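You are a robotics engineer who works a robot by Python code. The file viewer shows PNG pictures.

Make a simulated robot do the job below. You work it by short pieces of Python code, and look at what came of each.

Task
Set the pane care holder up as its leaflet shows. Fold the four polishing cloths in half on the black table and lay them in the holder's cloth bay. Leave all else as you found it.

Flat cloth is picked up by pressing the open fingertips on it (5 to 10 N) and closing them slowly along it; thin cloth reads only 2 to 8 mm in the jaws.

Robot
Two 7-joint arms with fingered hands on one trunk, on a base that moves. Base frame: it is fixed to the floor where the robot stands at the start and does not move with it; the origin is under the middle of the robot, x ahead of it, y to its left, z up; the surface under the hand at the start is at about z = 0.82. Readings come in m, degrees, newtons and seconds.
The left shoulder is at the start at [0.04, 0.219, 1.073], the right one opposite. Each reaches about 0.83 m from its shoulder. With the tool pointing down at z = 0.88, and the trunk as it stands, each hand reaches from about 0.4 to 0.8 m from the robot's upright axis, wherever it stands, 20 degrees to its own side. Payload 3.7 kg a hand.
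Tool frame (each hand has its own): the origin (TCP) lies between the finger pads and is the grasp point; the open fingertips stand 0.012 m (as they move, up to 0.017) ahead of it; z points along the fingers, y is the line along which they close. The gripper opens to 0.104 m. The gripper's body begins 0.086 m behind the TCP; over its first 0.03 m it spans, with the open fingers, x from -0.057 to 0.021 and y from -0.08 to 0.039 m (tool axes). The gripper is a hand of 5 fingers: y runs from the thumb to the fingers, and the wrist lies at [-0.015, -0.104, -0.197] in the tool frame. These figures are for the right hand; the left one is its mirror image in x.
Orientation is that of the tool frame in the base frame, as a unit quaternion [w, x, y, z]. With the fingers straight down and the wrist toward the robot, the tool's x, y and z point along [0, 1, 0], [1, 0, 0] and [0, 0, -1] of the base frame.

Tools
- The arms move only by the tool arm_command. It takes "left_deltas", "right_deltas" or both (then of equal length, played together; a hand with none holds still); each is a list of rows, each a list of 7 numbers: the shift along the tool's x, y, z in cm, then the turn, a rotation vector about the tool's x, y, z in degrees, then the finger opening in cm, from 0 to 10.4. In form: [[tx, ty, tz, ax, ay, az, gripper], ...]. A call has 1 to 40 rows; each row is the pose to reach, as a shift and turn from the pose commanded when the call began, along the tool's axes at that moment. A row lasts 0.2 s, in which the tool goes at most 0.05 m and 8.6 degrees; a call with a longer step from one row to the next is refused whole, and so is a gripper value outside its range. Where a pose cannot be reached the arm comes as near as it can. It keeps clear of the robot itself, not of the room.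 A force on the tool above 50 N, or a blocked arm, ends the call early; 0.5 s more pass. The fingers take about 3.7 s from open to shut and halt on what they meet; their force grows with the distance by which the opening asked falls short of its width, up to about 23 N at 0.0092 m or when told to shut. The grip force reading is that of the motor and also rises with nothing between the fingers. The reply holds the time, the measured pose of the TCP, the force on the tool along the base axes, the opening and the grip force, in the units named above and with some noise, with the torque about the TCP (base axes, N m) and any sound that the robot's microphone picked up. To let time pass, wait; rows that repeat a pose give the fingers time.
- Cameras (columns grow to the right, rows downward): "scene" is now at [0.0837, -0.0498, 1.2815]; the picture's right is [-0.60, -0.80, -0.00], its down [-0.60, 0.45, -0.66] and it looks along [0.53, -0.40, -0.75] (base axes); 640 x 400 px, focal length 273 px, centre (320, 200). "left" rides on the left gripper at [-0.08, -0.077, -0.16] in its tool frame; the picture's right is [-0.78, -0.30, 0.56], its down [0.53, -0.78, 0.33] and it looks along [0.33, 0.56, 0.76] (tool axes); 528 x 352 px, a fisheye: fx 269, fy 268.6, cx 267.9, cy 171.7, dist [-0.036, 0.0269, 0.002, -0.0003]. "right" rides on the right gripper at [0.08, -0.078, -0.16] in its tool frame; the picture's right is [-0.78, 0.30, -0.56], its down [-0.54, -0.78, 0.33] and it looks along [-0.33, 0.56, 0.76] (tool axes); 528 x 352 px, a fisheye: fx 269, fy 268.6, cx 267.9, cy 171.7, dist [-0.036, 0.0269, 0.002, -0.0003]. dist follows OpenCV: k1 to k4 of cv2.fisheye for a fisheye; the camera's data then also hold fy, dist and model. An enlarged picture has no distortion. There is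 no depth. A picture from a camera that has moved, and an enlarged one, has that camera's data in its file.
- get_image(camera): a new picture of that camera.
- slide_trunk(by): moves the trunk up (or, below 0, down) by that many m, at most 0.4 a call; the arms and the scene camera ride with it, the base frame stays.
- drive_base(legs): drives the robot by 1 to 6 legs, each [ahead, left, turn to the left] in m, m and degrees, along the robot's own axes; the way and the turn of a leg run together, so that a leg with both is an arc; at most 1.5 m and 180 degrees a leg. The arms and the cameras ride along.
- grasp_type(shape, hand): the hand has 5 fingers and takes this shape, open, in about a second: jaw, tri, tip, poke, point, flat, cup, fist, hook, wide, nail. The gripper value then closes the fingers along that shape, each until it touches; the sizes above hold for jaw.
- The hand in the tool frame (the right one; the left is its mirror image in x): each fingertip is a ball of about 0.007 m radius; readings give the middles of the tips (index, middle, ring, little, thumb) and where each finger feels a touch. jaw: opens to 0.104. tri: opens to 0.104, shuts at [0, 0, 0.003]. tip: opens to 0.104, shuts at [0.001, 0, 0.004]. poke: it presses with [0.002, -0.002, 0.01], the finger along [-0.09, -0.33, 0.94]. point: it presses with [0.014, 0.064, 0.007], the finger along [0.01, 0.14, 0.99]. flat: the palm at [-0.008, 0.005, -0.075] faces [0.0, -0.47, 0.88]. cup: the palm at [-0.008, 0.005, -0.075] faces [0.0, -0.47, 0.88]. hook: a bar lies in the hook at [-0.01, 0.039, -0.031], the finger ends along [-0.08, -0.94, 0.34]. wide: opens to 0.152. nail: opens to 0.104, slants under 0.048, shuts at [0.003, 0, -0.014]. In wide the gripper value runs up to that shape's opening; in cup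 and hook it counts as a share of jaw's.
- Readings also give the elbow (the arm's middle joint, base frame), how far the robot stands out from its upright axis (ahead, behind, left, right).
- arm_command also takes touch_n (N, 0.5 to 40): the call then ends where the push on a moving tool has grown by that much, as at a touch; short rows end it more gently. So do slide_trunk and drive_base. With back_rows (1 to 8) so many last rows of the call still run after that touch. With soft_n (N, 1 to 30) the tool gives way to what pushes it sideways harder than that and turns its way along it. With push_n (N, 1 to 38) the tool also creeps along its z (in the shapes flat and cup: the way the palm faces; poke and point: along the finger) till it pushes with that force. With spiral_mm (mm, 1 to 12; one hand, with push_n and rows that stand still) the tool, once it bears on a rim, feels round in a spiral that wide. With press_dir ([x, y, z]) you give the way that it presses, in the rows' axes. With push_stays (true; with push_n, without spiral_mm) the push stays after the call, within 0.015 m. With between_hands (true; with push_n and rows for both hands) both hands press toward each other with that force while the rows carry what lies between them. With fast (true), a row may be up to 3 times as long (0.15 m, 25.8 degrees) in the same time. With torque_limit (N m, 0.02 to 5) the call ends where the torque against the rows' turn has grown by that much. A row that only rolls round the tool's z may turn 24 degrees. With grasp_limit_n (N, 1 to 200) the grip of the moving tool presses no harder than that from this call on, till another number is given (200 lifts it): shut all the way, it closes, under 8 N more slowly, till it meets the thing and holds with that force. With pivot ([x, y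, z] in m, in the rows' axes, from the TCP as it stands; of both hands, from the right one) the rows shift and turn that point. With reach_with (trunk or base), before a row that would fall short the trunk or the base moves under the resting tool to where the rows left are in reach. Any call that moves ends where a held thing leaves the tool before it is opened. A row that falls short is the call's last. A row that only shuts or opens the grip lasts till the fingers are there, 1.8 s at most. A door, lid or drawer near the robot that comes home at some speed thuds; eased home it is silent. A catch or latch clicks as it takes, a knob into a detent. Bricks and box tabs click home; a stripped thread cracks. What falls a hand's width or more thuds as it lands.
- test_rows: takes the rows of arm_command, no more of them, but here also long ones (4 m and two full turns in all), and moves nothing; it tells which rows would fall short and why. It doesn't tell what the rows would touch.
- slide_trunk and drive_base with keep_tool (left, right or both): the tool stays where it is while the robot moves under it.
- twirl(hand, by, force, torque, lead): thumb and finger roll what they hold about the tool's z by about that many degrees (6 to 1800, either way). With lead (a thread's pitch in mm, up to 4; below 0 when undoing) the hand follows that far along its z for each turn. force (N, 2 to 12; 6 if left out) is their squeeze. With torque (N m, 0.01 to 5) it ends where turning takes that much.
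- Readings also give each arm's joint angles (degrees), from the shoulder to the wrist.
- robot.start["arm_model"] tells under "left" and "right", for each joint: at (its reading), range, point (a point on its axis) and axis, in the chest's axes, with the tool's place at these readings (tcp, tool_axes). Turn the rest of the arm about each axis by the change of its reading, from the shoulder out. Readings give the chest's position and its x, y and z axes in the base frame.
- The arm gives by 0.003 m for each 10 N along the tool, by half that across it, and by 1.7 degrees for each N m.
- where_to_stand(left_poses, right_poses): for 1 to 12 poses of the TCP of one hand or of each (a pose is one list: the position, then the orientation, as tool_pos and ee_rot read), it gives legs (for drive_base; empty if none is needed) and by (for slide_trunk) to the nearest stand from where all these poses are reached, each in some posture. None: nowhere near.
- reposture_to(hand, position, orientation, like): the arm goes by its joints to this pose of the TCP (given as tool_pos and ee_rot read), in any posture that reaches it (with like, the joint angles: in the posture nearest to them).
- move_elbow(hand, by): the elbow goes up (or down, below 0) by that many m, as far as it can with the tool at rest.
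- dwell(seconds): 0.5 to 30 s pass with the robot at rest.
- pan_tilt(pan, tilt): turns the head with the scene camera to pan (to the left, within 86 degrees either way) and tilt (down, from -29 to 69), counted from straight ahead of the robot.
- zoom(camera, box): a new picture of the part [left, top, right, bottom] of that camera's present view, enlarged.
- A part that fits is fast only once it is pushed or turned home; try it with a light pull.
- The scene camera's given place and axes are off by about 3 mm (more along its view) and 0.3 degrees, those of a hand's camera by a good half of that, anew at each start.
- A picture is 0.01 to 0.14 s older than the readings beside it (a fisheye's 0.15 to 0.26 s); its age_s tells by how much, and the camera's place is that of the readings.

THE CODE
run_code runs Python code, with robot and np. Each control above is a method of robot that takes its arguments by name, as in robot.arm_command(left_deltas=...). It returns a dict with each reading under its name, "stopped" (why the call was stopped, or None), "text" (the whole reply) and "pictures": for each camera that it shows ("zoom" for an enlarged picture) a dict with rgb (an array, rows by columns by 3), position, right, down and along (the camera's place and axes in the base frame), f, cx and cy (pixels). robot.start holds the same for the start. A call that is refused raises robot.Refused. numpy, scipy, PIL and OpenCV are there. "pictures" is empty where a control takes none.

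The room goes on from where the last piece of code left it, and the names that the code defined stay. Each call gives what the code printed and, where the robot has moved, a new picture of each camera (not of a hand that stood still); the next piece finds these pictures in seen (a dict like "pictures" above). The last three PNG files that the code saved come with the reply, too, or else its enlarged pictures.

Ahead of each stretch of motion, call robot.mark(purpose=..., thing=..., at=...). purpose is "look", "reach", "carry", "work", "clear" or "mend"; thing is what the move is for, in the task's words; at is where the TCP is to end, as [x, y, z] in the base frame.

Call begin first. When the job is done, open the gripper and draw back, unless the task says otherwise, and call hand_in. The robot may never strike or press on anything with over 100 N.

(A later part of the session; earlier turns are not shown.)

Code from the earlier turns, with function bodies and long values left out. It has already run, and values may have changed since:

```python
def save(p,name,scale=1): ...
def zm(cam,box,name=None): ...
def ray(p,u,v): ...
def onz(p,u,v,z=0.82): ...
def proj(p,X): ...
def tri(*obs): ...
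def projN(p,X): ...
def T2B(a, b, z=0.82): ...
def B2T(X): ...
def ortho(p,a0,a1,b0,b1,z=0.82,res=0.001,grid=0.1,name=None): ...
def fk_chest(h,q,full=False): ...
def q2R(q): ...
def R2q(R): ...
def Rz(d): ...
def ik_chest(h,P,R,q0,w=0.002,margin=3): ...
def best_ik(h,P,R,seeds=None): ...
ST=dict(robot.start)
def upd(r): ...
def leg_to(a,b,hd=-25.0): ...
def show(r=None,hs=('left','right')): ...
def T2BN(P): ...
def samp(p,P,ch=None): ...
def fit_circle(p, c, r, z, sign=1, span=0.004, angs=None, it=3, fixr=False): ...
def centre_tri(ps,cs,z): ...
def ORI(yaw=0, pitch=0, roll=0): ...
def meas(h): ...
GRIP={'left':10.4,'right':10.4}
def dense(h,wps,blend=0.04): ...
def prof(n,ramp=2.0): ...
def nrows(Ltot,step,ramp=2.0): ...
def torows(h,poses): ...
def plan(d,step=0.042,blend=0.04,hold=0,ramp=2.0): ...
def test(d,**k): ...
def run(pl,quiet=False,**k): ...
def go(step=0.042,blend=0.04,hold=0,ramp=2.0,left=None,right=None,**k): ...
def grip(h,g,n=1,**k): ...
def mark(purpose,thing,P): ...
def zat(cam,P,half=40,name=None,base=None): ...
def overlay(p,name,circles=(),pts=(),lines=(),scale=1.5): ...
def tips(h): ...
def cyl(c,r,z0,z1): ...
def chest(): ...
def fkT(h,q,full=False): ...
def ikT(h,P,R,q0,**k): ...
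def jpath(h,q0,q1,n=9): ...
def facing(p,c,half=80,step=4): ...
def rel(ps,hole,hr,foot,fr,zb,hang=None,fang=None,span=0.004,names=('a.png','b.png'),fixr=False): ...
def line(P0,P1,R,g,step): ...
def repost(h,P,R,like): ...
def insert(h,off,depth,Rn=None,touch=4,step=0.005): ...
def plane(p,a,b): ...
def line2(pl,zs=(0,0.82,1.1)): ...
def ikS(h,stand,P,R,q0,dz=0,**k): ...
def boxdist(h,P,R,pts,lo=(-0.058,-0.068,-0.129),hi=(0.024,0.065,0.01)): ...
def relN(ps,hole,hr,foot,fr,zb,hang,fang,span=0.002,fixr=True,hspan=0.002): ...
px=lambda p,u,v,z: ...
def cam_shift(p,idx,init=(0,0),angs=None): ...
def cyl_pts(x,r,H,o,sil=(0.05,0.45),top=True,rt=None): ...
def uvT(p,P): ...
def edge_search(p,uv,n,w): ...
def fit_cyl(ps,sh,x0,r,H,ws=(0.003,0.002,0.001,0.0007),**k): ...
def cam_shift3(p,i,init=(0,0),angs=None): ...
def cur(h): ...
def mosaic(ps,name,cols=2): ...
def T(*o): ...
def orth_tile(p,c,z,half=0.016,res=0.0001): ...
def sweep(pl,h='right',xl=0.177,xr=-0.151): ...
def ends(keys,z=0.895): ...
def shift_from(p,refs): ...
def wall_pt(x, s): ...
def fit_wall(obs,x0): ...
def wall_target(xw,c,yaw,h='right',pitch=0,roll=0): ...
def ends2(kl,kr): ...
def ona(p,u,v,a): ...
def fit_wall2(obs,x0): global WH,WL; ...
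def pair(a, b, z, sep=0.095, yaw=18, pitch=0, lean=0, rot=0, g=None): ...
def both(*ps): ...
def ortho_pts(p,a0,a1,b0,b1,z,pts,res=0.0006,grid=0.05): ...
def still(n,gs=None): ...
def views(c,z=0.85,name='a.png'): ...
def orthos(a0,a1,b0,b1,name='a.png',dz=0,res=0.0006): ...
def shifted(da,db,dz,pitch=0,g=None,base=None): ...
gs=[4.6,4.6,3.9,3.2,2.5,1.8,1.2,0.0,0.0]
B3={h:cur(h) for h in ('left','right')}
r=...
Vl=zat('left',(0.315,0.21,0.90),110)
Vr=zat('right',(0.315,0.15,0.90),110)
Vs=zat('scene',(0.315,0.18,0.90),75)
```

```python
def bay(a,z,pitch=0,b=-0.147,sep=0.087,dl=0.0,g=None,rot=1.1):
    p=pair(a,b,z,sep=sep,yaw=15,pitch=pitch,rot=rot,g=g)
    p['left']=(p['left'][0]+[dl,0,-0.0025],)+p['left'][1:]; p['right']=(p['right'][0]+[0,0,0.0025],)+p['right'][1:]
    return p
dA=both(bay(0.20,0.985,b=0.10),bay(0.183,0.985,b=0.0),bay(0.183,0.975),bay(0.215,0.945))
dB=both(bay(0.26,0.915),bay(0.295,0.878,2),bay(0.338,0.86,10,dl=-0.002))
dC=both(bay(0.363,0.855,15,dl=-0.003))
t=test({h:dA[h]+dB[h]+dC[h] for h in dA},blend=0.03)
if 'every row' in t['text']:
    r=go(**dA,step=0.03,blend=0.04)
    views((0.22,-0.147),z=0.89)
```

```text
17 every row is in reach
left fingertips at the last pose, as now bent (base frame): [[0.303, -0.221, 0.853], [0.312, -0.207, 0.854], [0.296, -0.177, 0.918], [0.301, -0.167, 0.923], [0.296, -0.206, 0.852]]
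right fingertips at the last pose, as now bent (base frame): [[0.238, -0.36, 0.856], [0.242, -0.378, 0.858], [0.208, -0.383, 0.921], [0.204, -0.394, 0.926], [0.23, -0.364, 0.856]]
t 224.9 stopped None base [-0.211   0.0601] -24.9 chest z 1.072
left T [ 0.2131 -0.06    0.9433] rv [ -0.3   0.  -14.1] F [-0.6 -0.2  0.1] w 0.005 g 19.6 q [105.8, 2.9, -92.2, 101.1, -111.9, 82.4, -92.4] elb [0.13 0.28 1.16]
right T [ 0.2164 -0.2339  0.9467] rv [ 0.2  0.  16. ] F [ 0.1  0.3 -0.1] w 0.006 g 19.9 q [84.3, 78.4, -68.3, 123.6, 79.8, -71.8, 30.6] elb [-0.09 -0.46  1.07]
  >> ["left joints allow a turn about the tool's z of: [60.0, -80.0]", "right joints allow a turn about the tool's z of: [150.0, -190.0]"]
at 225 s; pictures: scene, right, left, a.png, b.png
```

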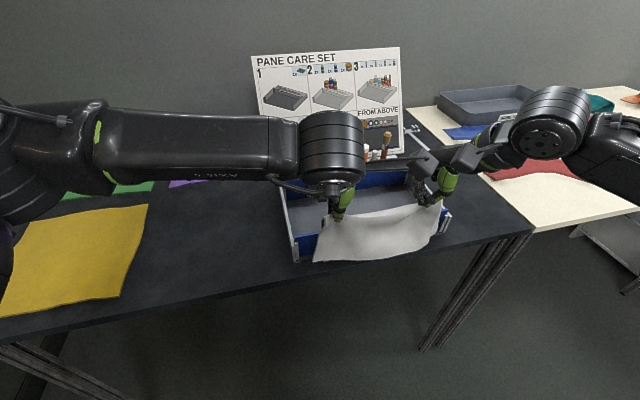

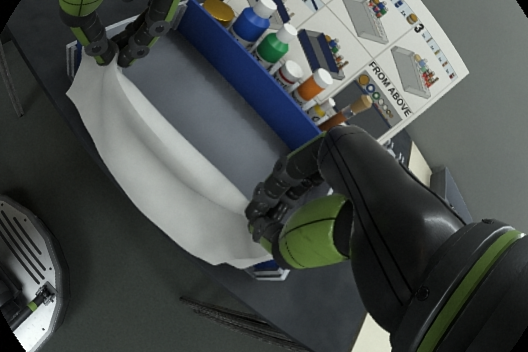

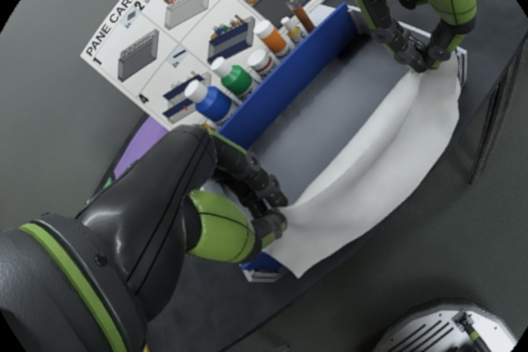

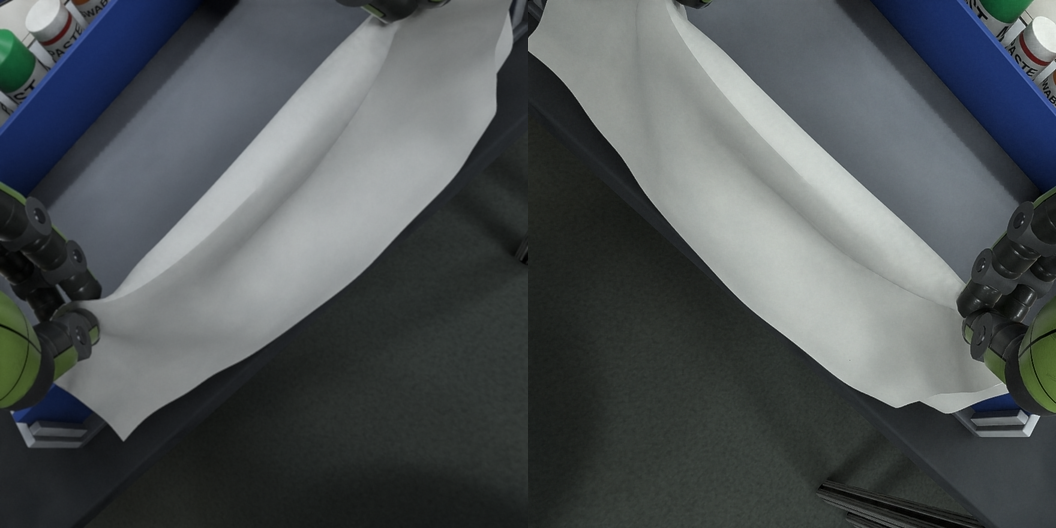

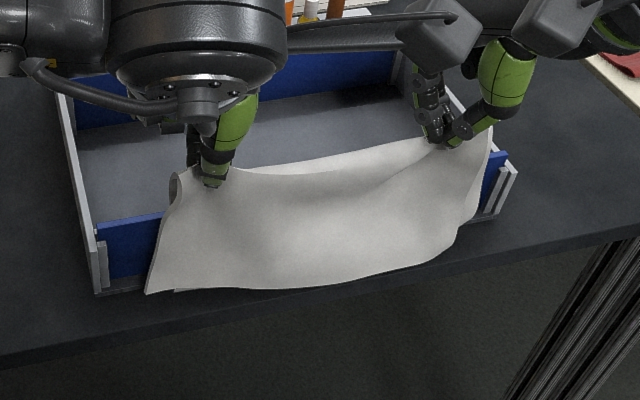

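```python
r=go(**dB,step=0.016,blend=0.02)
if not r['stopped'] and max(np.linalg.norm(r[h+'_ft_force']) for h in ('left','right'))<3:
    r=go(**dC,step=0.005,touch_n=3)
views((0.32,-0.147),z=0.85)
```

```text
t 227.9 stopped None base [-0.2109  0.0602] -24.9 chest z 1.0707
left T [ 0.3348 -0.0602  0.8591] rv [  1.3 -10.  -13.8] F [-0.5 -0.1  0.1] w 0.005 g 20.2 q [96.1, 0.4, -103.7, 84.0, -130.7, 67.3, -96.8] elb [0.14 0.26 1.1 ]
right T [ 0.3393 -0.2334  0.862 ] rv [-0.8 -9.8 16.3] F [-0.   0.3  0.1] w 0.0058 g 20.3 q [76.3, 66.5, -78.3, 105.3, 61.3, -49.0, 29.7] elb [-0.03 -0.44  1.04]
  >> ["left joints allow a turn about the tool's z of: [50.0, -60.0]", "right joints allow a turn about the tool's z of: [150.0, -170.0]"]
t 230.2 stopped None base [-0.2109  0.0602] -24.9 chest z 1.0707
left T [ 0.3578 -0.0603  0.8523] rv [  1.9 -14.7 -13.8] F [-0.7  0.   0.6] w 0.005 g 20.7 q [94.9, -0.5, -105.9, 81.4, -136.9, 65.0, -94.8] elb [0.14 0.26 1.09]
right T [ 0.3647 -0.2345  0.8574] rv [ -2.1 -14.9  16. ] F [0.1 0.4 0.3] w 0.0048 g 19.9 q [73.8, 64.7, -77.8, 102.7, 54.2, -43.8, 32.1] elb [-0.03 -0.44  1.03]
  >> ["left joints allow a turn about the tool's z of: [50.0, -60.0]", "right joints allow a turn about the tool's z of: [160.0, -170.0]"]
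at 230 s; pictures: scene, right, left, a.png, b.png
```

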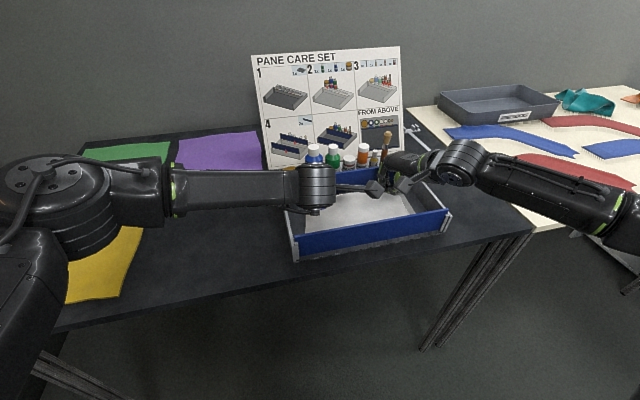

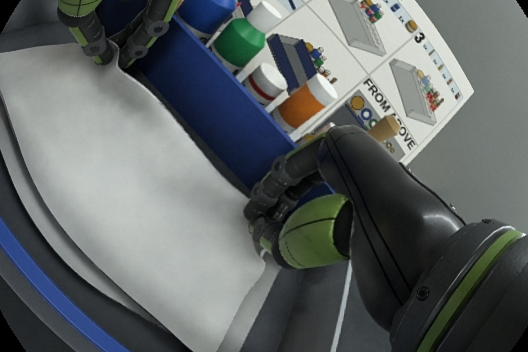

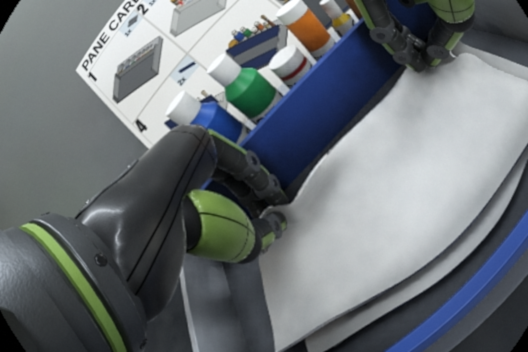

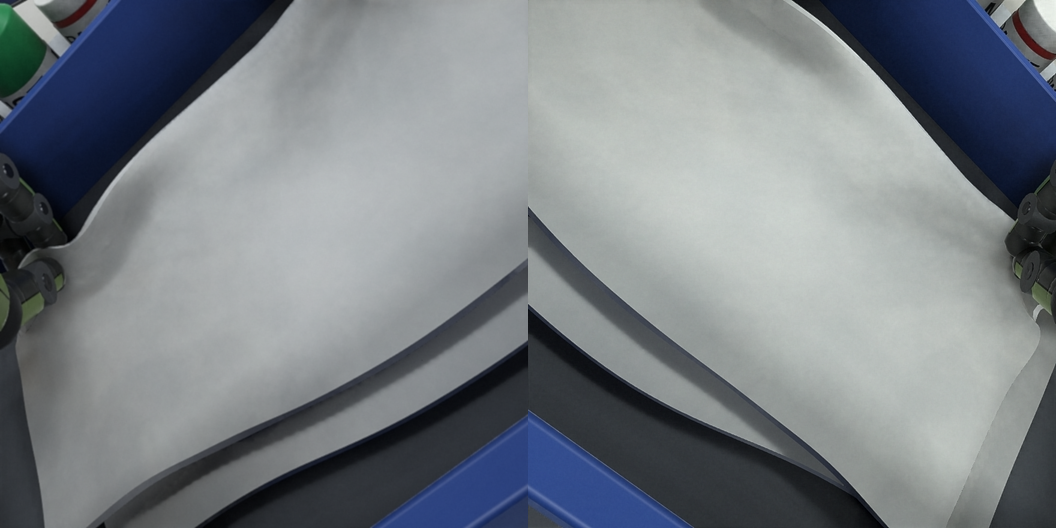

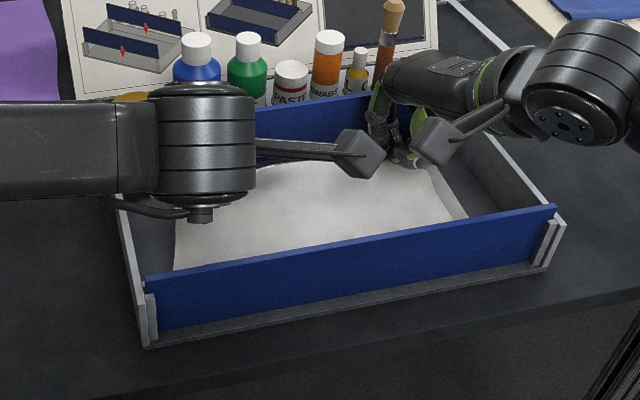

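```python
mark('clear','folded white cloth',(0.33,-0.147,0.95))
B4={h:cur(h) for h in ('left','right')}
pl=both(shifted(-0.003,0,0.001,0,1.3,B4),shifted(-0.007,0,0.003,0,2.2,B4),shifted(-0.008,0,0.012,0,2.4,B4),shifted(-0.009,0,0.03,0,2.4,B4),shifted(-0.014,0,0.052,-3,2.4,B4),shifted(-0.024,0,0.075,-7,2.6,B4),shifted(-0.036,0,0.092,-12,2.8,B4),shifted(-0.042,0,0.10,-15,3.0,B4))
r=run(pl)
def bayview(name='c.png',z=0.838):
    pics={c:robot.get_image(camera=c)['pictures'][c] for c in ('left','right')}
    pics['scene']=zat('scene',(0.32,-0.143,0.85),70)
    mosaic([ortho_pts(pics[c],0.20,0.44,-0.32,0.04,z+dz,[],res=0.0007,grid=0.05) for c,dz in (('left',-0.003),('right',0.002),('scene',0))],name,3)
bayview()
```

```text
t 232.1 stopped None base [-0.2109  0.0601] -24.9 chest z 1.0707
left T [ 0.3154 -0.06    0.9529] rv [  0.3  -0.  -14.1] F [-0.4  0.1  0. ] w 0.0293 g 0.0 q [104.5, 0.7, -93.7, 79.1, -109.5, 74.4, -110.9] elb [0.14 0.26 1.15]
right T [ 0.3218 -0.2337  0.9578] rv [ 0.2 -0.3 15.9] F [-0.   0.3  0. ] w 0.0293 g 0.0 q [88.3, 62.6, -71.8, 100.2, 78.6, -71.7, 22.0] elb [-0.01 -0.43  1.07]
  >> ["left joints allow a turn about the tool's z of: [40.0, -60.0]", "right joints allow a turn about the tool's z of: [160.0, -110.0]"]
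at 232 s; pictures: scene, right, left, c.png
```

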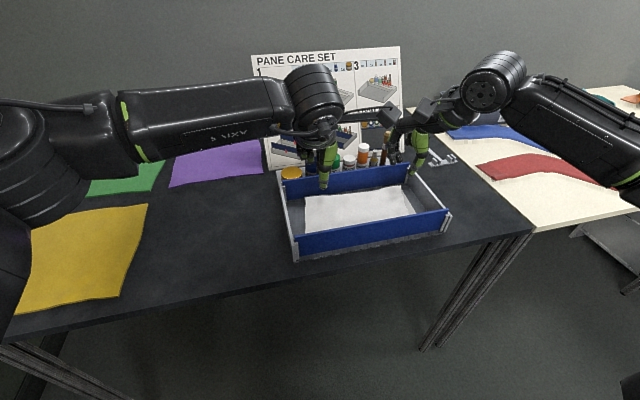

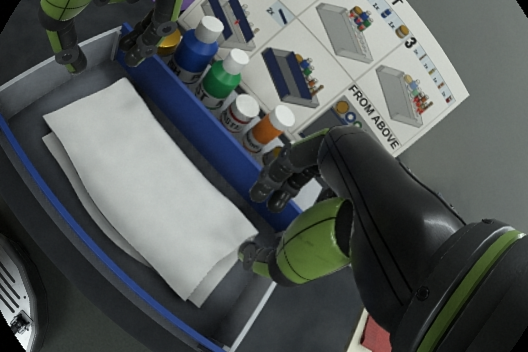

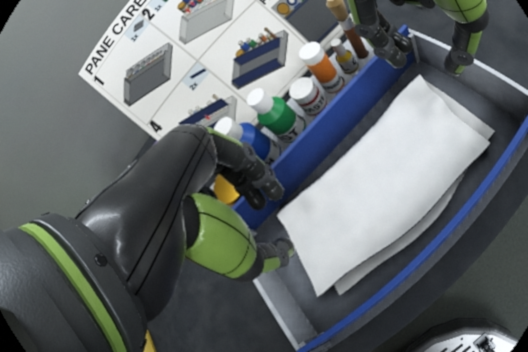

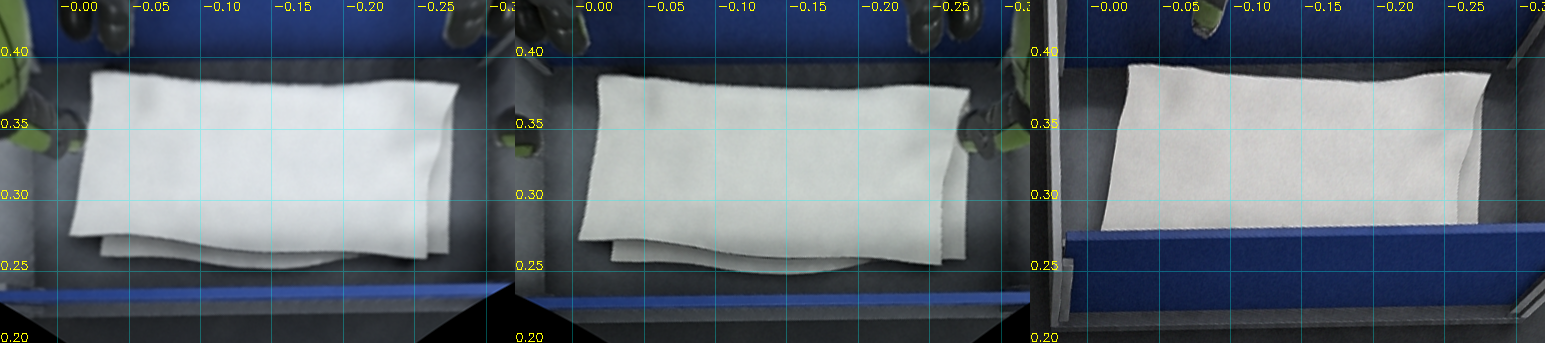

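```python
mark('work','folded white cloth',(0.307,-0.062,0.843))
r=go(left=[((0.321,-0.053,0.90),None,2.6),((0.321,-0.053,0.849),None,2.4)],step=0.025)
P,R=cur('left')
r=run({'left':line(P,P+[0,0,-0.012],R,2.4,0.002)},touch_n=1.5)
zat('right',(0.31,-0.05,0.84),60,'a.png');
```

```text
t 233.8 stopped None base [-0.2109  0.0601] -24.9 chest z 1.0707
left T [ 0.3207 -0.0536  0.8488] rv [  0.3  -0.  -14.1] F [-0.4  0.1  0.6] w 0.025 g 0.1 q [95.3, 1.2, -101.3, 80.8, -119.4, 66.9, -104.6] elb [0.14 0.27 1.1 ]
  >> ["left joints allow a turn about the tool's z of: [40.0, -60.0]"]
t 235.1 stopped stopped in row 4 (left hand): the force on the tool changed by as much as was asked; the commanded pose now lies on the row's line, as far along as the tool got base [-0.211   0.0601] -24.9 chest z 1.0707
left T [ 0.3208 -0.0531  0.846 ] rv [  0.3  -0.2 -14.1] F [-0.7 -0.2  2.4] w 0.0242 g 0.0 q [95.0, 1.2, -101.5, 80.8, -119.8, 66.7, -104.4] elb [0.14 0.27 1.1 ]
  >> ["left joints allow a turn about the tool's z of: [40.0, -60.0]", "stopped in row 4 (left hand): the force on the tool changed by as much as was asked; the commanded pose now lies on the row's line, as far along as the tool got"]
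at 235 s; pictures: scene, left, a.png
```

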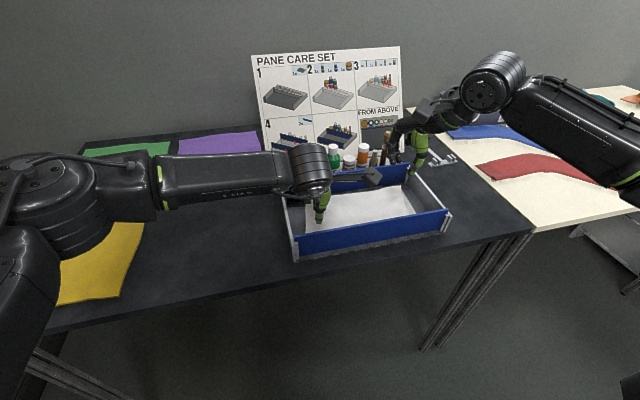

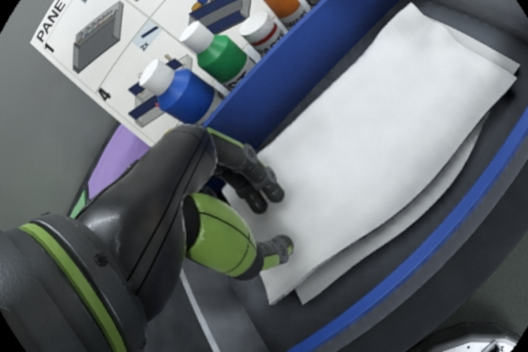

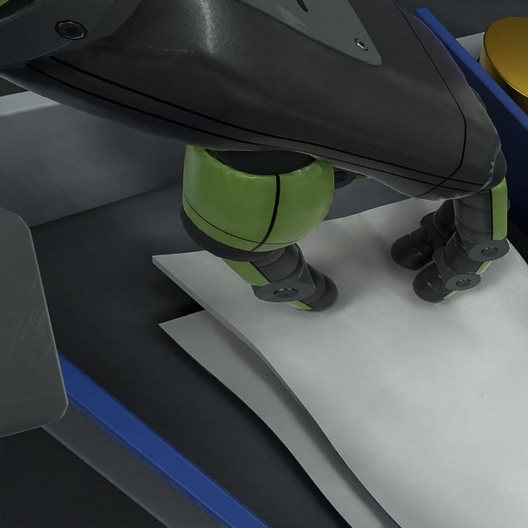

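```python
P,R=cur('left'); Pn=P+np.array([-0.013,-0.010,0])
r=run({'left':line(P,Pn,R,2.4,0.003)},touch_n=6)
zat('right',(0.31,-0.05,0.84),60,'a.png'); bayview('b.png')
```

```text
t 236.8 stopped None base [-0.2109  0.0601] -24.9 chest z 1.0707
left T [ 0.3076 -0.0624  0.8467] rv [  0.3  -0.2 -14.1] F [0.2 0.2 1.6] w 0.0259 g 0.1 q [95.3, 0.1, -101.5, 82.3, -120.2, 68.1, -102.0] elb [0.14 0.26 1.1 ]
  >> ["left joints allow a turn about the tool's z of: [40.0, -60.0]"]
at 237 s; pictures: scene, left, a.png, b.png
```

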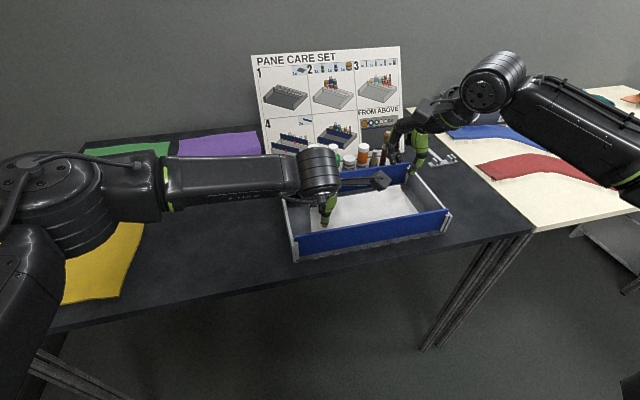

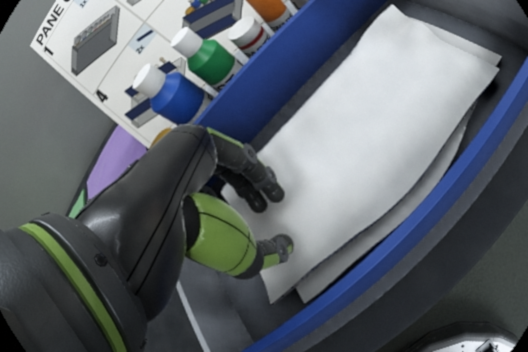

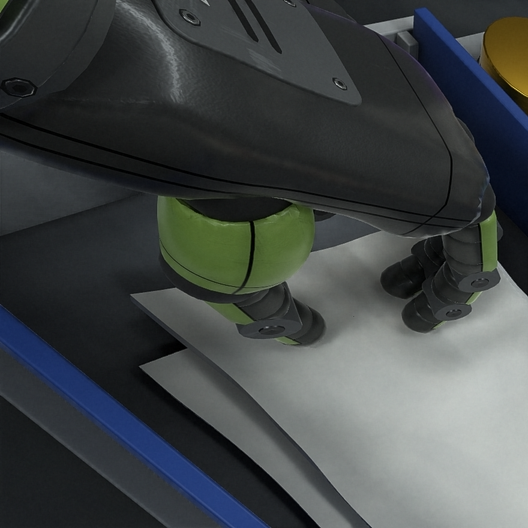

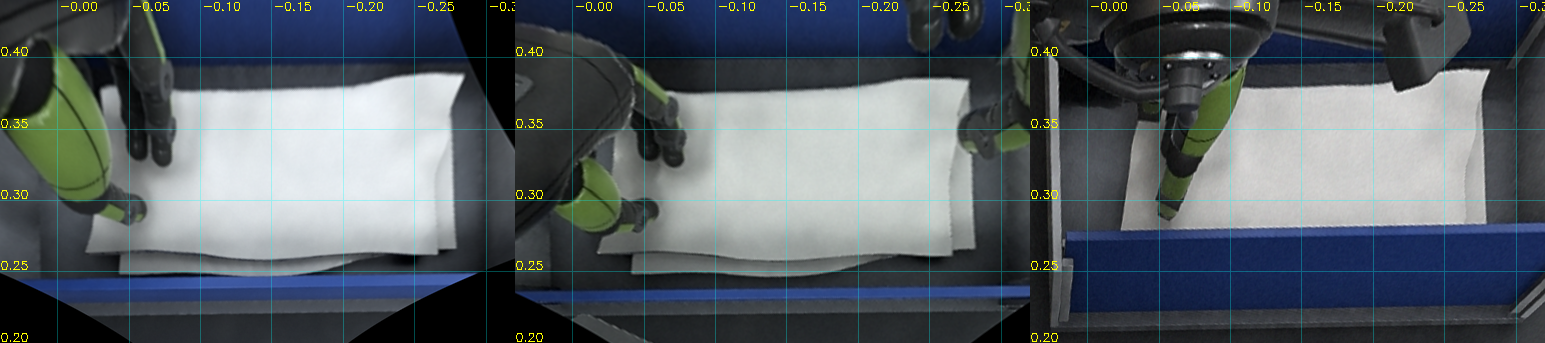

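```python
print(cur('left'), cur('right'), GRIP)
```

```text
(array([ 0.3078, -0.0631,  0.846 ]), array([[ 0.2432,  0.97  ,  0.0038],
       [ 0.97  , -0.2432,  0.0046],
       [ 0.0054,  0.0026, -1.    ]])) (array([ 0.3227, -0.234 ,  0.9575]), array([[-0.2767,  0.961 , -0.    ],
       [ 0.9609,  0.2767,  0.005 ],
       [ 0.0048,  0.0013, -1.    ]])) {'left': 2.4, 'right': 3.0}
at 237 s; pictures: none, as the robot has not moved
```

```python
P,R=cur('left')
mark('clear','white cloth',(P[0],P[1],0.965))
go(left=[(P+[0,0,0.02],R,2.6),(np.array([P[0]-0.01,P[1],0.965]),R,4.0)],step=0.03)
bayview('c.png')
p=robot.get_image(camera='scene')['pictures']['scene']
from PIL import Image
Image.fromarray(p['rgb']).resize((1280,800)).save('a.png')
print(ST['text'])
```

```text
t 238.6 stopped None base [-0.2109  0.0601] -24.9 chest z 1.0707
left T [ 0.2983 -0.063   0.9648] rv [  0.4  -0.1 -13.9] F [-0.5 -0.1  0.3] w 0.0389 g 0.1 q [106.3, 0.8, -92.9, 82.0, -108.5, 76.3, -108.7] elb [0.13 0.26 1.16]
  >> ["left joints allow a turn about the tool's z of: [40.0, -60.0]"]
time_s: 238.6
left_tool_pos: [0.2437, -0.1832, 0.9648]
left_ee_rot: [-0.001, 0.902, 0.431, 0.003]
left_ft_force: [-0.5, 0.1, 0.3]
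left_torque: [0.0, -0.05, 0.02]
left_width: 0.0389
left_finger_force: 0.1
left_shape: tri
left_fingertips: [[-0.0089, 0.027, 0.0036], [0.0087, 0.0268, 0.0039], [0.0246, -0.0073, -0.0549], [0.0355, -0.0083, -0.0619], [-0.0009, -0.0267, 0.0031]]
left_joint angles: [106.3, 0.8, -92.9, 82.0, -108.5, 76.3, -108.7]
left_elbow: [0.232, 0.1831, 1.1599]
right_tool_pos: [0.1933, -0.3482, 0.9573]
right_ee_rot: [0.001, 0.761, 0.649, 0.003]
right_ft_force: [0.2, 0.2, -0.1]
right_torque: [-0.02, 0.03, -0.01]
right_width: 0.0293
right_finger_force: 0.0
right_shape: tri
right_fingertips: [[0.0095, 0.0218, 0.0041], [-0.0074, 0.0214, 0.0038], [-0.0256, -0.0068, -0.0562], [-0.0354, -0.0099, -0.0622], [0.0001, -0.0235, 0.0026]]
right_joint angles: [88.2, 62.5, -71.8, 100.2, 78.5, -71.6, 22.0]
right_elbow: [-0.1931, -0.3859, 1.0721]
left joints allow a turn about the tool's z of: [40.0, -60.0]
trunk travel left (down, up): [-0.309, 0.163]
robot x, y, heading: [-0.1657, 0.1436, -24.9]
stands out: [0.6, 0.39, 0.27, 0.56]
chest position: [-0.166, 0.1429, 1.0707]
chest axes: [[0.9048, -0.4258, -0.0021], [0.4258, 0.9048, 0.002], [0.001, -0.0028, 1.0]]
head pan, tilt: [-12.1, 42.1]
at 239 s; pictures: scene, left, c.png, a.png
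```

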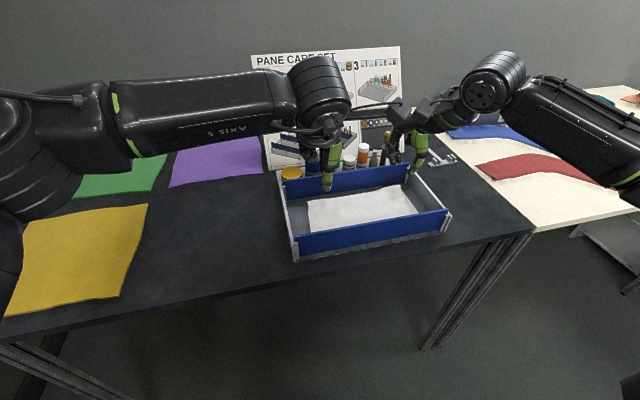

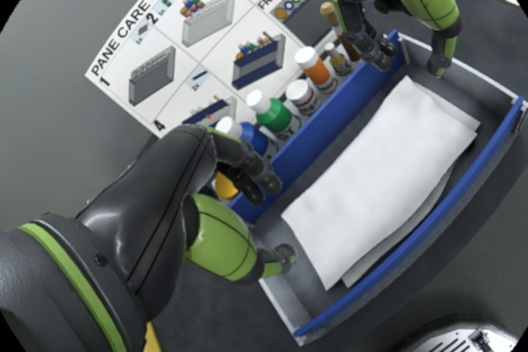

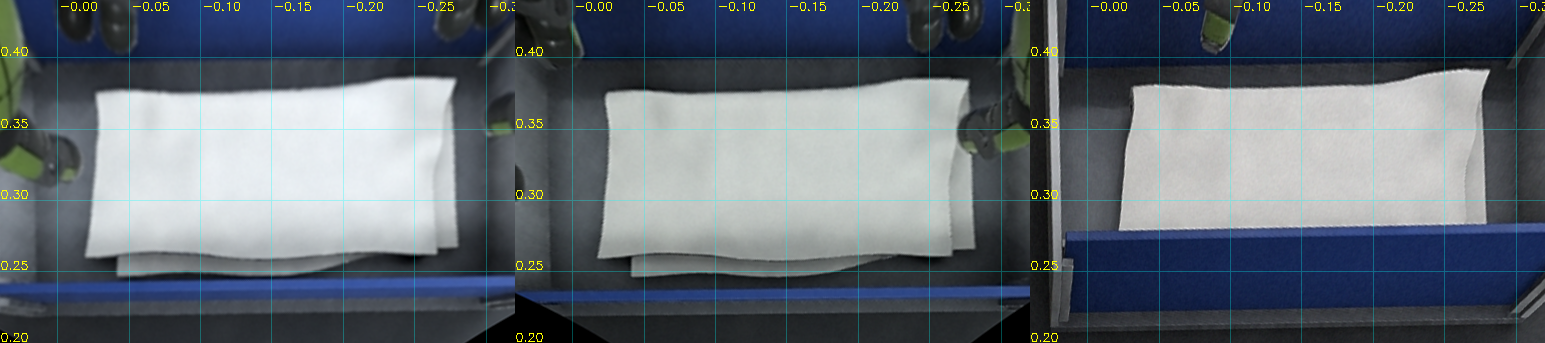

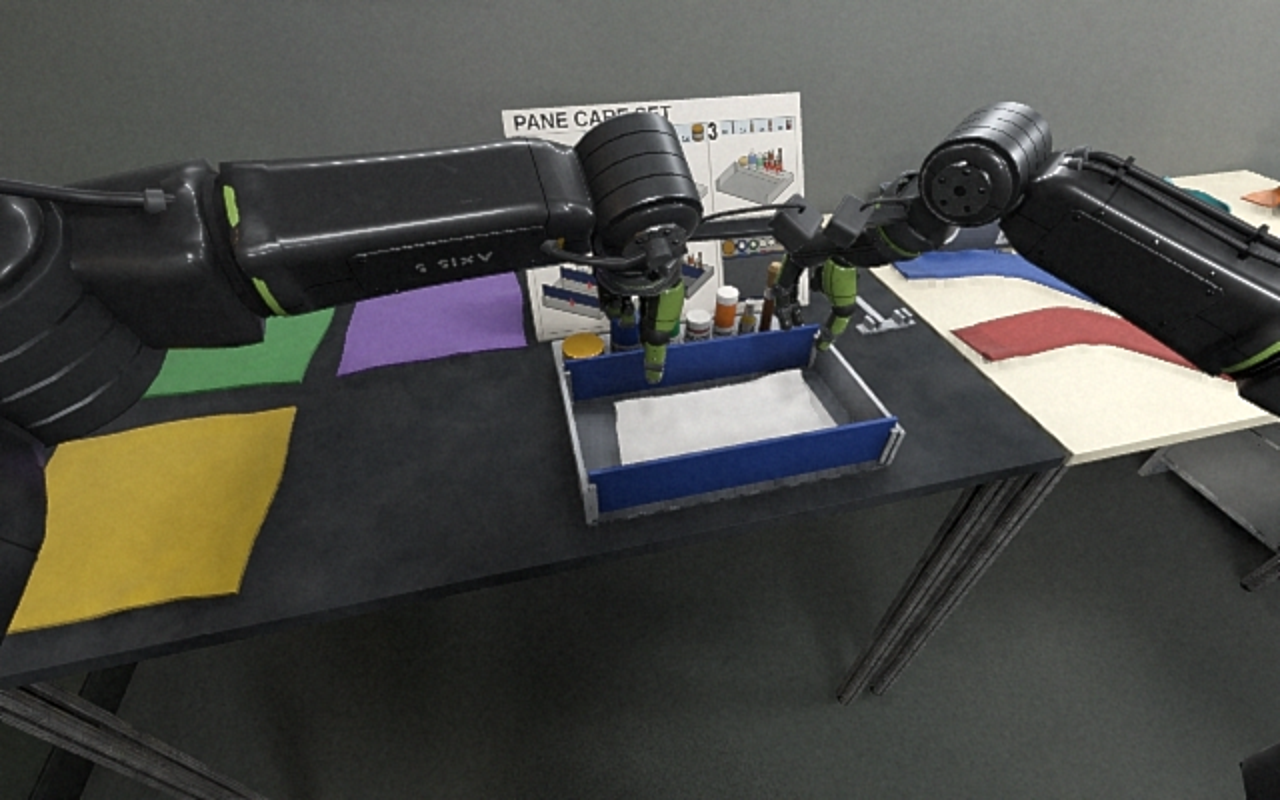

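```python
ps=zat('scene',(0.34,0.475,0.826),110)
mosaic([ortho_pts(ps,0.17,0.52,0.30,0.66,0.826,[],res=0.0005,grid=0.05)],'a.png',1)
```

```text
at 239 s; pictures: a.png
```

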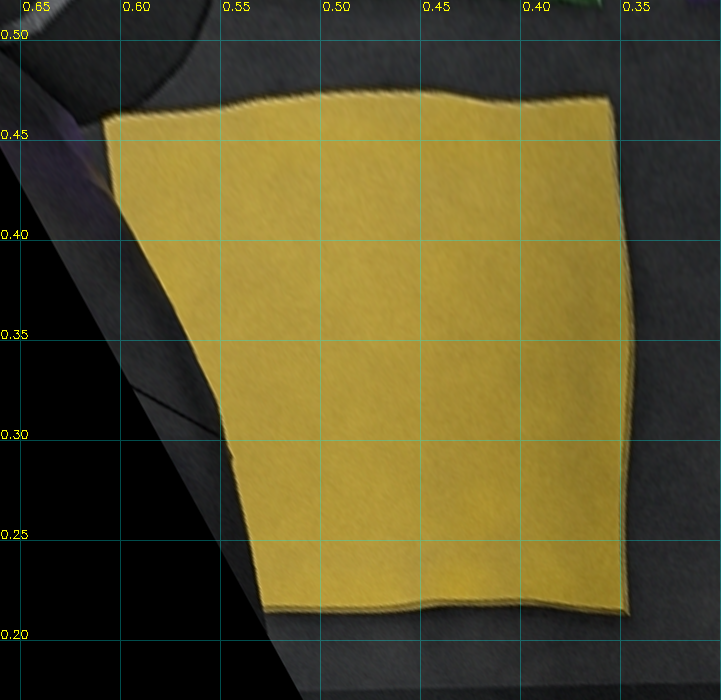

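```python
AM=robot.start['arm_model']
for h in ('left','right'): print(h,[j['range'] for j in AM[h]['joints']] if 'joints' in AM[h] else AM[h].keys())
def chk(stand,poses,dz=0,verbose=True):
    worst=0; 
    for h in ('left','right'):
        q=np.array(ST[h+'_joint angles'],float)
        for nm,p in poses:
            P,R,_=p[h]
            q,e,el,wr=ikS(h,stand,P,R,q,dz)
            if verbose: print('  ',h,nm,'e %.4f'%e,np.round(q).astype(int),'elb',el.round(2))
            worst=max(worst,e)
    return worst
Y=[('hover',pair(0.343,0.477,0.96,sep=0.09,yaw=15,rot=1)),('pinch',pair(0.343,0.477,0.837,sep=0.09,yaw=15,rot=1)),('lay',pair(0.228,0.477,0.855,sep=0.09,yaw=15,rot=1,pitch=25)),('regrip',pair(0.235,0.477,0.84,sep=0.09,yaw=15,rot=1))]
for st in [(-0.22,0.30,0),(-0.22,0.30,10),(-0.22,0.38,0),(-0.22,0.38,8)]:
    print(st); chk(st,Y)
```

```text
left dict_keys(['at', 'range', 'point', 'axis', 'slides', 'tcp', 'tool_axes'])
right dict_keys(['at', 'range', 'point', 'axis', 'slides', 'tcp', 'tool_axes'])
(-0.22, 0.3, 0)
   left hover e 0.0000 [ 102   56  -92   95  -99   65 -152] elb [0.01 0.77 1.11]
   left pinch e 0.0000 [  90   57  -97   97 -111   51 -146] elb [0.01 0.78 1.07]
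   left lay e 0.0001 [  24   78  -39  137 -161   50 -122] elb [-0.13  0.83  1.01]
   left regrip e 0.0000 [  42   65  -41  122 -124   72 -146] elb [-0.07  0.8   0.98]
   right hover e 0.0000 [ 95   4 -81  75  62 -79  55] elb [0.14 0.08 1.1 ]
   right pinch e 0.0000 [ 83   5 -88  77  52 -70  61] elb [0.13 0.07 1.04]
   right lay e 0.0000 [ 79   8 -97 115  16 -94  89] elb [0.13 0.06 1.01]
   right regrip e 0.0000 [ 78   9 -84 102  43 -87  75] elb [0.13 0.05 1.01]
(-0.22, 0.3, 10)
   left hover e 0.0000 [  99   40  -89   85  -98   64 -157] elb [-0.01  0.76  1.11]
   left pinch e 0.0000 [  87   41  -93   86 -108   51 -152] elb [-0.01  0.76  1.06]
   left lay e 0.0000 [  68   67  -83  130 -160   48 -119] elb [-0.14  0.83  1.02]
   left regrip e 0.0000 [  78   56  -82  114 -119   61 -141] elb [-0.08  0.81  1.03]
   right hover e 0.0000 [ 94  18 -79  86  60 -84  61] elb [0.17 0.07 1.1 ]
   right pinch e 0.0000 [ 82  19 -86  88  49 -74  67] elb [0.17 0.06 1.03]
   right lay e 0.0000 [  78   18  -96  122   15 -101   92] elb [0.17 0.07 1.01]
   right regrip e 0.0000 [ 77  21 -82 111  43 -91  80] elb [0.16 0.05 1.01]
(-0.22, 0.38, 0)
   left hover e 0.0000 [ 103   47  -93   97 -103   66 -139] elb [0.04 0.82 1.13]
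   left pinch e 0.0000 [  91   48  -98   99 -117   55 -132] elb [0.05 0.82 1.07]
   left lay e 0.0034 [  20   48  -28  139 -161   74 -142] elb [-0.09  0.83  0.87]
   left regrip e 0.0000 [  36   41  -30  125 -139   94 -147] elb [-0.02  0.8   0.88]
   right hover e 0.0000 [ 93  18 -79  86  63 -79  52] elb [0.13 0.08 1.1 ]
   right pinch e 0.0000 [ 82  19 -86  88  51 -70  58] elb [0.12 0.08 1.03]
   right lay e 0.0000 [ 74  24 -92 127  12 -92  82] elb [0.11 0.05 0.99]
   right regrip e 0.0000 [ 75  23 -80 113  43 -86  70] elb [0.11 0.05 1.  ]
(-0.22, 0.38, 8)
   left hover e 0.0000 [ 101   35  -91   89 -102   65 -144] elb [0.03 0.8  1.13]
   left pinch e 0.0000 [  89   35  -96   91 -115   54 -137] elb [0.03 0.81 1.07]
   left lay e 0.0023 [  41   48  -51  133 -161   70 -134] elb [-0.09  0.85  0.91]
   left regrip e 0.0000 [  52   39  -50  118 -135   85 -142] elb [-0.03  0.82  0.93]
   right hover e 0.0000 [ 92  29 -78  95  62 -83  57] elb [0.15 0.08 1.09]
   right pinch e 0.0000 [ 80  30 -84  96  50 -73  62] elb [0.15 0.07 1.03]
   right lay e 0.0000 [ 73  32 -92 133  10 -97  85] elb [0.14 0.06 0.99]
   right regrip e 0.0000 [ 74  33 -79 120  43 -89  75] elb [0.14 0.05 1.  ]
at 239 s; pictures: none, as the robot has not moved
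```

```python
print(AM['left']['range'],AM['right']['range'])
def scan(stands,poses,dz=0):
    for st in stands:
        s=''
        for h in ('left','right'):
            q=np.array(ST[h+'_joint angles'],float); rg=np.array(AM[h]['range'],float); mm=999; eb=-9; ee=0
            for nm,p in poses:
                P,R,_=p[h]; q,e,el,wr=ikS(h,st,P,R,q,dz)
                m=np.minimum(q-rg[:,0],rg[:,1]-q); 
                if m.min()<mm: mm=m.min(); jm=m.argmin()+1
                eb=max(eb,el[1]); ee=max(ee,e)
            s+=' | %s e %.4f margin %d (q%d) elb b %.2f q %s'%(h,ee,mm,jm,eb,np.round(q).astype(int))
        print(st,s)
scan([(a,b,hd) for a in (-0.25,-0.32) for b in (0.2,0.26,0.32) for hd in (0,12,22)],Y[:2])
```

```text
[[-66.0, 170.0], [-23.0, 147.0], [-147.0, 147.0], [2.0, 144.0], [-164.0, 164.0], [-115.0, 115.0], [-172.0, 172.0]] [[-66.0, 170.0], [-23.0, 147.0], [-147.0, 147.0], [2.0, 144.0], [-164.0, 164.0], [-115.0, 115.0], [-172.0, 172.0]]
(-0.25, 0.2, 0)  | left e 0.0039 margin 3 (q7) elb b 0.69 q [ 100   59 -112   81  -90   41 -169] | right e 0.0000 margin 3 (q2) elb b 0.11 q [ 85 -18 -90  41  58 -62  51]
(-0.25, 0.2, 12)  | left e 0.0087 margin 3 (q7) elb b 0.66 q [  95   40 -108   71  -90   40 -169] | right e 0.0000 margin 23 (q2) elb b 0.08 q [ 84   2 -88  62  52 -69  63]
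(-0.25, 0.2, 22)  | left e 0.0149 margin 3 (q7) elb b 0.64 q [  94   24 -107   62  -90   39 -169] | right e 0.0000 margin 30 (q6) elb b 0.06 q [ 83  17 -86  76  49 -75  69]
(-0.25, 0.26, 0)  | left e 0.0000 margin 8 (q7) elb b 0.73 q [  88   56  -94   86 -104   49 -159] | right e 0.0000 margin 17 (q2) elb b 0.09 q [ 84  -5 -89  59  55 -65  55]
(-0.25, 0.26, 12)  | left e 0.0004 margin 3 (q7) elb b 0.71 q [  89   36  -96   72  -97   48 -166] | right e 0.0000 margin 34 (q6) elb b 0.07 q [ 83  13 -87  76  51 -71  64]
(-0.25, 0.26, 22)  | left e 0.0071 margin 3 (q7) elb b 0.67 q [  92   19 -103   61  -90   43 -169] | right e 0.0000 margin 29 (q6) elb b 0.06 q [ 81  28 -85  88  48 -76  69]
(-0.25, 0.32, 0)  | left e 0.0000 margin 19 (q7) elb b 0.77 q [  89   51  -96   90 -110   51 -147] | right e 0.0000 margin 28 (q2) elb b 0.09 q [ 83   6 -87  71  54 -66  55]
(-0.25, 0.32, 12)  | left e 0.0000 margin 11 (q7) elb b 0.75 q [  86   31  -92   76 -106   51 -156] | right e 0.0000 margin 33 (q6) elb b 0.08 q [ 82  24 -85  86  50 -72  62]
(-0.25, 0.32, 22)  | left e 0.0000 margin 3 (q7) elb b 0.71 q [  85   14  -88   61 -103   52 -166] | right e 0.0000 margin 29 (q6) elb b 0.07 q [ 80  39 -83  96  49 -75  67]
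(-0.32, 0.2, 0)  | left e 0.0123 margin 3 (q7) elb b 0.65 q [  96   48 -110   66  -90   40 -169] | right e 0.0221 margin 3 (q2) elb b 0.11 q [ 85 -20 -90  28  62 -50  41]
(-0.32, 0.2, 12)  | left e 0.0198 margin 3 (q7) elb b 0.62 q [  93   29 -108   55  -90   38 -169] | right e 0.0000 margin 12 (q2) elb b 0.14 q [ 85  -9 -87  31  60 -59  43]
(-0.32, 0.2, 22)  | left e 0.0291 margin 3 (q7) elb b 0.59 q [  92   13 -108   46  -90   35 -169] | right e 0.0000 margin 33 (q2) elb b 0.09 q [ 84  12 -86  55  54 -65  56]
(-0.32, 0.26, 0)  | left e 0.0043 margin 3 (q7) elb b 0.69 q [  93   44 -104   65  -90   43 -169] | right e 0.0030 margin 3 (q2) elb b 0.17 q [ 86 -20 -91  20  70 -53  30]
(-0.32, 0.26, 12)  | left e 0.0124 margin 3 (q7) elb b 0.66 q [  92   24 -104   54  -90   41 -169] | right e 0.0000 margin 28 (q2) elb b 0.11 q [ 84   6 -86  52  57 -62  49]
(-0.32, 0.26, 22)  | left e 0.0221 margin 3 (q7) elb b 0.63 q [  91    8 -105   45  -90   39 -169] | right e 0.0000 margin 37 (q6) elb b 0.09 q [ 83  24 -84  68  53 -67  57]
(-0.32, 0.32, 0)  | left e 0.0000 margin 6 (q7) elb b 0.73 q [  86   39  -90   67 -103   51 -162] | right e 0.0000 margin 17 (q2) elb b 0.15 q [ 84  -4 -86  43  61 -58  37]
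(-0.32, 0.32, 12)  | left e 0.0056 margin 3 (q7) elb b 0.69 q [  91   18 -101   51  -90   45 -169] | right e 0.0000 margin 39 (q2) elb b 0.11 q [ 83  18 -85  65  56 -64  49]
(-0.32, 0.32, 22)  | left e 0.0160 margin 3 (q7) elb b 0.66 q [  90    2 -103   41  -90   42 -169] | right e 0.0000 margin 36 (q6) elb b 0.09 q [ 81  34 -83  78  53 -68  55]
at 239 s; pictures: none, as the robot has not moved
```

```python
found=[]
def isp(v): return isinstance(v,dict) and 'rgb' in v and 'along' in v
for k,v in list(globals().items()):
    if isp(v): found.append((k,v))
    elif isinstance(v,dict):
        for kk,vv in v.items():
            if isp(vv): found.append((k+'.'+str(kk),vv))
            elif isinstance(vv,dict):
                for k3,v3 in vv.items():
                    if isp(v3): found.append((k+'.'+str(kk)+'.'+str(k3),v3))
for k,v in found:
    al=B2T(v['along']); print(k,v['rgb'].shape,'f %.0f'%v['f'],B2T(v['position']).round(2),'bearing %.0f tilt %.0f'%(np.degrees(np.arctan2(al[1],al[0])),np.degrees(np.arcsin(-al[2]))))
import os; print(os.listdir('.'))
```

```text
seen.scene (400, 640, 3) f 273 [-0.11  0.04  1.29] bearing -12 tilt 42
seen.right (352, 528, 3) f 269 [ 0.22 -0.18  1.12] bearing -15 tilt 49
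seen.left (352, 528, 3) f 269 [ 0.2  -0.12  1.12] bearing 17 tilt 49
p (400, 640, 3) f 273 [-0.11  0.04  1.29] bearing -12 tilt 42
S0.scene (400, 640, 3) f 273 [ 0.1  -0.01  1.28] bearing -12 tilt 48
S0.right (352, 528, 3) f 269 [ 0.34 -0.2   1.25] bearing -6 tilt 49
S0.left (352, 528, 3) f 269 [0.4  0.05 1.27] bearing 56 tilt 49
s (400, 640, 3) f 273 [-0.05  0.07  1.29] bearing -12 tilt 42
sc (400, 640, 3) f 273 [ 0.1  -0.01  1.28] bearing -12 tilt 48
rc (352, 528, 3) f 269 [ 0.34 -0.2   1.25] bearing -6 tilt 49
lc (352, 528, 3) f 269 [0.4  0.05 1.27] bearing 56 tilt 49
zs (400, 640, 3) f 607 [ 0.1  -0.01  1.28] bearing -12 tilt 48
zr (528, 528, 3) f 413 [ 0.34 -0.2   1.25] bearing -6 tilt 49
zl (528, 528, 3) f 485 [0.4  0.05 1.27] bearing 56 tilt 49
zs2 (400, 640, 3) f 672 [ 0.1  -0.01  1.28] bearing -12 tilt 48
zh (400, 640, 3) f 575 [ 0.1  -0.01  1.28] bearing -12 tilt 48
ST.pictures.scene (400, 640, 3) f 273 [ 0.1  -0.01  1.28] bearing -12 tilt 48
ST.pictures.right (352, 528, 3) f 269 [ 0.34 -0.2   1.25] bearing -6 tilt 49
ST.pictures.left (352, 528, 3) f 269 [0.4  0.05 1.27] bearing 56 tilt 49
S1.scene (400, 640, 3) f 273 [-0.1  -0.07  1.29] bearing -12 tilt 42
S1.right (352, 528, 3) f 269 [ 0.02 -0.38  1.25] bearing -31 tilt 49
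S1.left (352, 528, 3) f 269 [ 0.18 -0.17  1.27] bearing 31 tilt 49
A1 (400, 640, 3) f 1150 [-0.1  -0.07  1.29] bearing -12 tilt 42
A2 (528, 528, 3) f 806 [ 0.02 -0.38  1.25] bearing -31 tilt 49
A3 (400, 640, 3) f 1681 [-0.1  -0.07  1.29] bearing -12 tilt 42
C1 (400, 640, 3) f 874 [-0.1  -0.07  1.29] bearing -12 tilt 42
G1 (528, 528, 3) f 655 [ 0.5  -0.56  1.08] bearing 62 tilt 50
G2 (400, 640, 3) f 1561 [ 0.08 -0.18  1.29] bearing -3 tilt 42
G3 (528, 528, 3) f 598 [ 0.27 -0.27  1.14] bearing -31 tilt 50
H1 (528, 528, 3) f 1554 [ 0.36 -0.31  1.12] bearing 17 tilt 49
H2 (400, 640, 3) f 1561 [-0.02 -0.09  1.29] bearing -29 tilt 42
H3 (528, 528, 3) f 897 [ 0.12 -0.47  1.19] bearing -47 tilt 50
H4 (400, 640, 3) f 1366 [-0.05  0.07  1.29] bearing -12 tilt 42
C2 (400, 640, 3) f 874 [-0.05  0.07  1.29] bearing -12 tilt 42
L1 (352, 528, 3) f 269 [0.2  0.33 1.22] bearing 1 tilt 50
p2 (528, 528, 3) f 553 [0.2  0.33 1.22] bearing 1 tilt 50
p3 (400, 640, 3) f 781 [-0.05  0.07  1.29] bearing -12 tilt 42
p_ (400, 640, 3) f 273 [-0.05  0.07  1.29] bearing -12 tilt 42
W1 (528, 528, 3) f 242 [ 0.36 -0.31  1.08] bearing 17 tilt 49
W2 (400, 640, 3) f 1150 [-0.02 -0.09  1.29] bearing -29 tilt 42
W3 (528, 528, 3) f 713 [ 0.12 -0.47  1.19] bearing -47 tilt 50
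Z.RL (400, 640, 3) f 2463 [ 0.08 -0.18  1.29] bearing -3 tilt 42
Z.RR (400, 640, 3) f 2484 [ 0.08 -0.18  1.29] bearing -3 tilt 42
Z.FL (400, 640, 3) f 2463 [ 0.08 -0.18  1.29] bearing -3 tilt 42
Z.FR (400, 640, 3) f 2484 [ 0.08 -0.18  1.29] bearing -3 tilt 42
ZL (528, 528, 3) f 1794 [ 0.36 -0.31  1.08] bearing 17 tilt 49
ZRr (528, 528, 3) f 652 [ 0.12 -0.47  1.19] bearing -47 tilt 50
W4 (400, 640, 3) f 874 [ 0.08 -0.18  1.29] bearing -3 tilt 42
W5 (528, 528, 3) f 532 [ 0.37 -0.46  1.19] bearing -21 tilt 50
W6 (528, 528, 3) f 1970 [ 0.37 -0.46  1.19] bearing -21 tilt 50
E.sL (400, 640, 3) f 2463 [-0.13 -0.09  1.29] bearing -12 tilt 42
E.sR (400, 640, 3) f 2484 [-0.13 -0.09  1.29] bearing -12 tilt 42
E.rL (528, 528, 3) f 731 [ 0.16 -0.06  1.04] bearing -34 tilt 48
E.rR (528, 528, 3) f 1970 [ 0.16 -0.06  1.04] bearing -34 tilt 48
E.l (528, 528, 3) f 1424 [0.06 0.17 1.21] bearing 37 tilt 50
E2.rRL (528, 528, 3) f 1437 [ 0.32 -0.07  1.11] bearing -30 tilt 49
E2.rRR (528, 528, 3) f 1970 [ 0.32 -0.07  1.11] bearing -30 tilt 49
E2.l (528, 528, 3) f 1698 [0.23 0.1  1.21] bearing 46 tilt 50
Lz (528, 528, 3) f 616 [0.23 0.1  1.21] bearing 46 tilt 50
Ea.sL (400, 640, 3) f 2463 [-0.13 -0.09  1.29] bearing -12 tilt 42
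Ea.sR (400, 640, 3) f 2484 [-0.13 -0.09  1.29] bearing -12 tilt 42
Ea.rL (528, 528, 3) f 866 [ 0.15 -0.07  1.1 ] bearing -29 tilt 48
Ea.rR (528, 528, 3) f 1970 [ 0.15 -0.07  1.1 ] bearing -29 tilt 48
Ea.l (528, 528, 3) f 1424 [0.06 0.17 1.21] bearing 37 tilt 50
K1 (400, 640, 3) f 607 [-0.13 -0.09  1.29] bearing -12 tilt 42
K2 (528, 528, 3) f 324 [0.06 0.17 1.21] bearing 37 tilt 50
K3 (528, 528, 3) f 389 [0.06 0.17 1.21] bearing 37 tilt 50
pics.left (352, 528, 3) f 269 [0.25 0.22 1.02] bearing 14 tilt 49
pics.right (352, 528, 3) f 269 [0.25 0.16 1.02] bearing -18 tilt 50
pics.scene (400, 640, 3) f 273 [-0.11  0.05  1.29] bearing -12 tilt 42
Vl (528, 528, 3) f 475 [0.22 0.21 1.12] bearing 16 tilt 50
Vr (528, 528, 3) f 474 [0.22 0.15 1.13] bearing -16 tilt 49
Vs (400, 640, 3) f 729 [-0.11  0.05  1.29] bearing -12 tilt 42
Vl2 (528, 528, 3) f 485 [0.31 0.22 1.11] bearing 14 tilt 49
Vr2 (528, 528, 3) f 500 [0.31 0.16 1.12] bearing -18 tilt 50
a1 (528, 528, 3) f 852 [0.16 0.16 1.05] bearing -18 tilt 50
a2 (528, 528, 3) f 844 [0.16 0.22 1.04] bearing 14 tilt 50
a3 (528, 528, 3) f 1654 [0.16 0.22 1.04] bearing 14 tilt 50
s1 (400, 640, 3) f 1952 [-0.11  0.05  1.29] bearing -12 tilt 42
s2 (400, 640, 3) f 1952 [-0.11  0.05  1.29] bearing -12 tilt 42
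pl_ (352, 528, 3) f 269 [0.16 0.22 1.04] bearing 14 tilt 50
pr_ (352, 528, 3) f 269 [0.16 0.16 1.05] bearing -18 tilt 50
ps_ (400, 640, 3) f 729 [-0.11  0.05  1.29] bearing -12 tilt 42
ps (400, 640, 3) f 497 [-0.11  0.04  1.29] bearing -12 tilt 42
['now.json', '.link', '.new', 'a.png', '.mark', 'c.png', '.shown', 'printed.txt', 'pics', 'b.png']
at 239 s; pictures: none, as the robot has not moved
```

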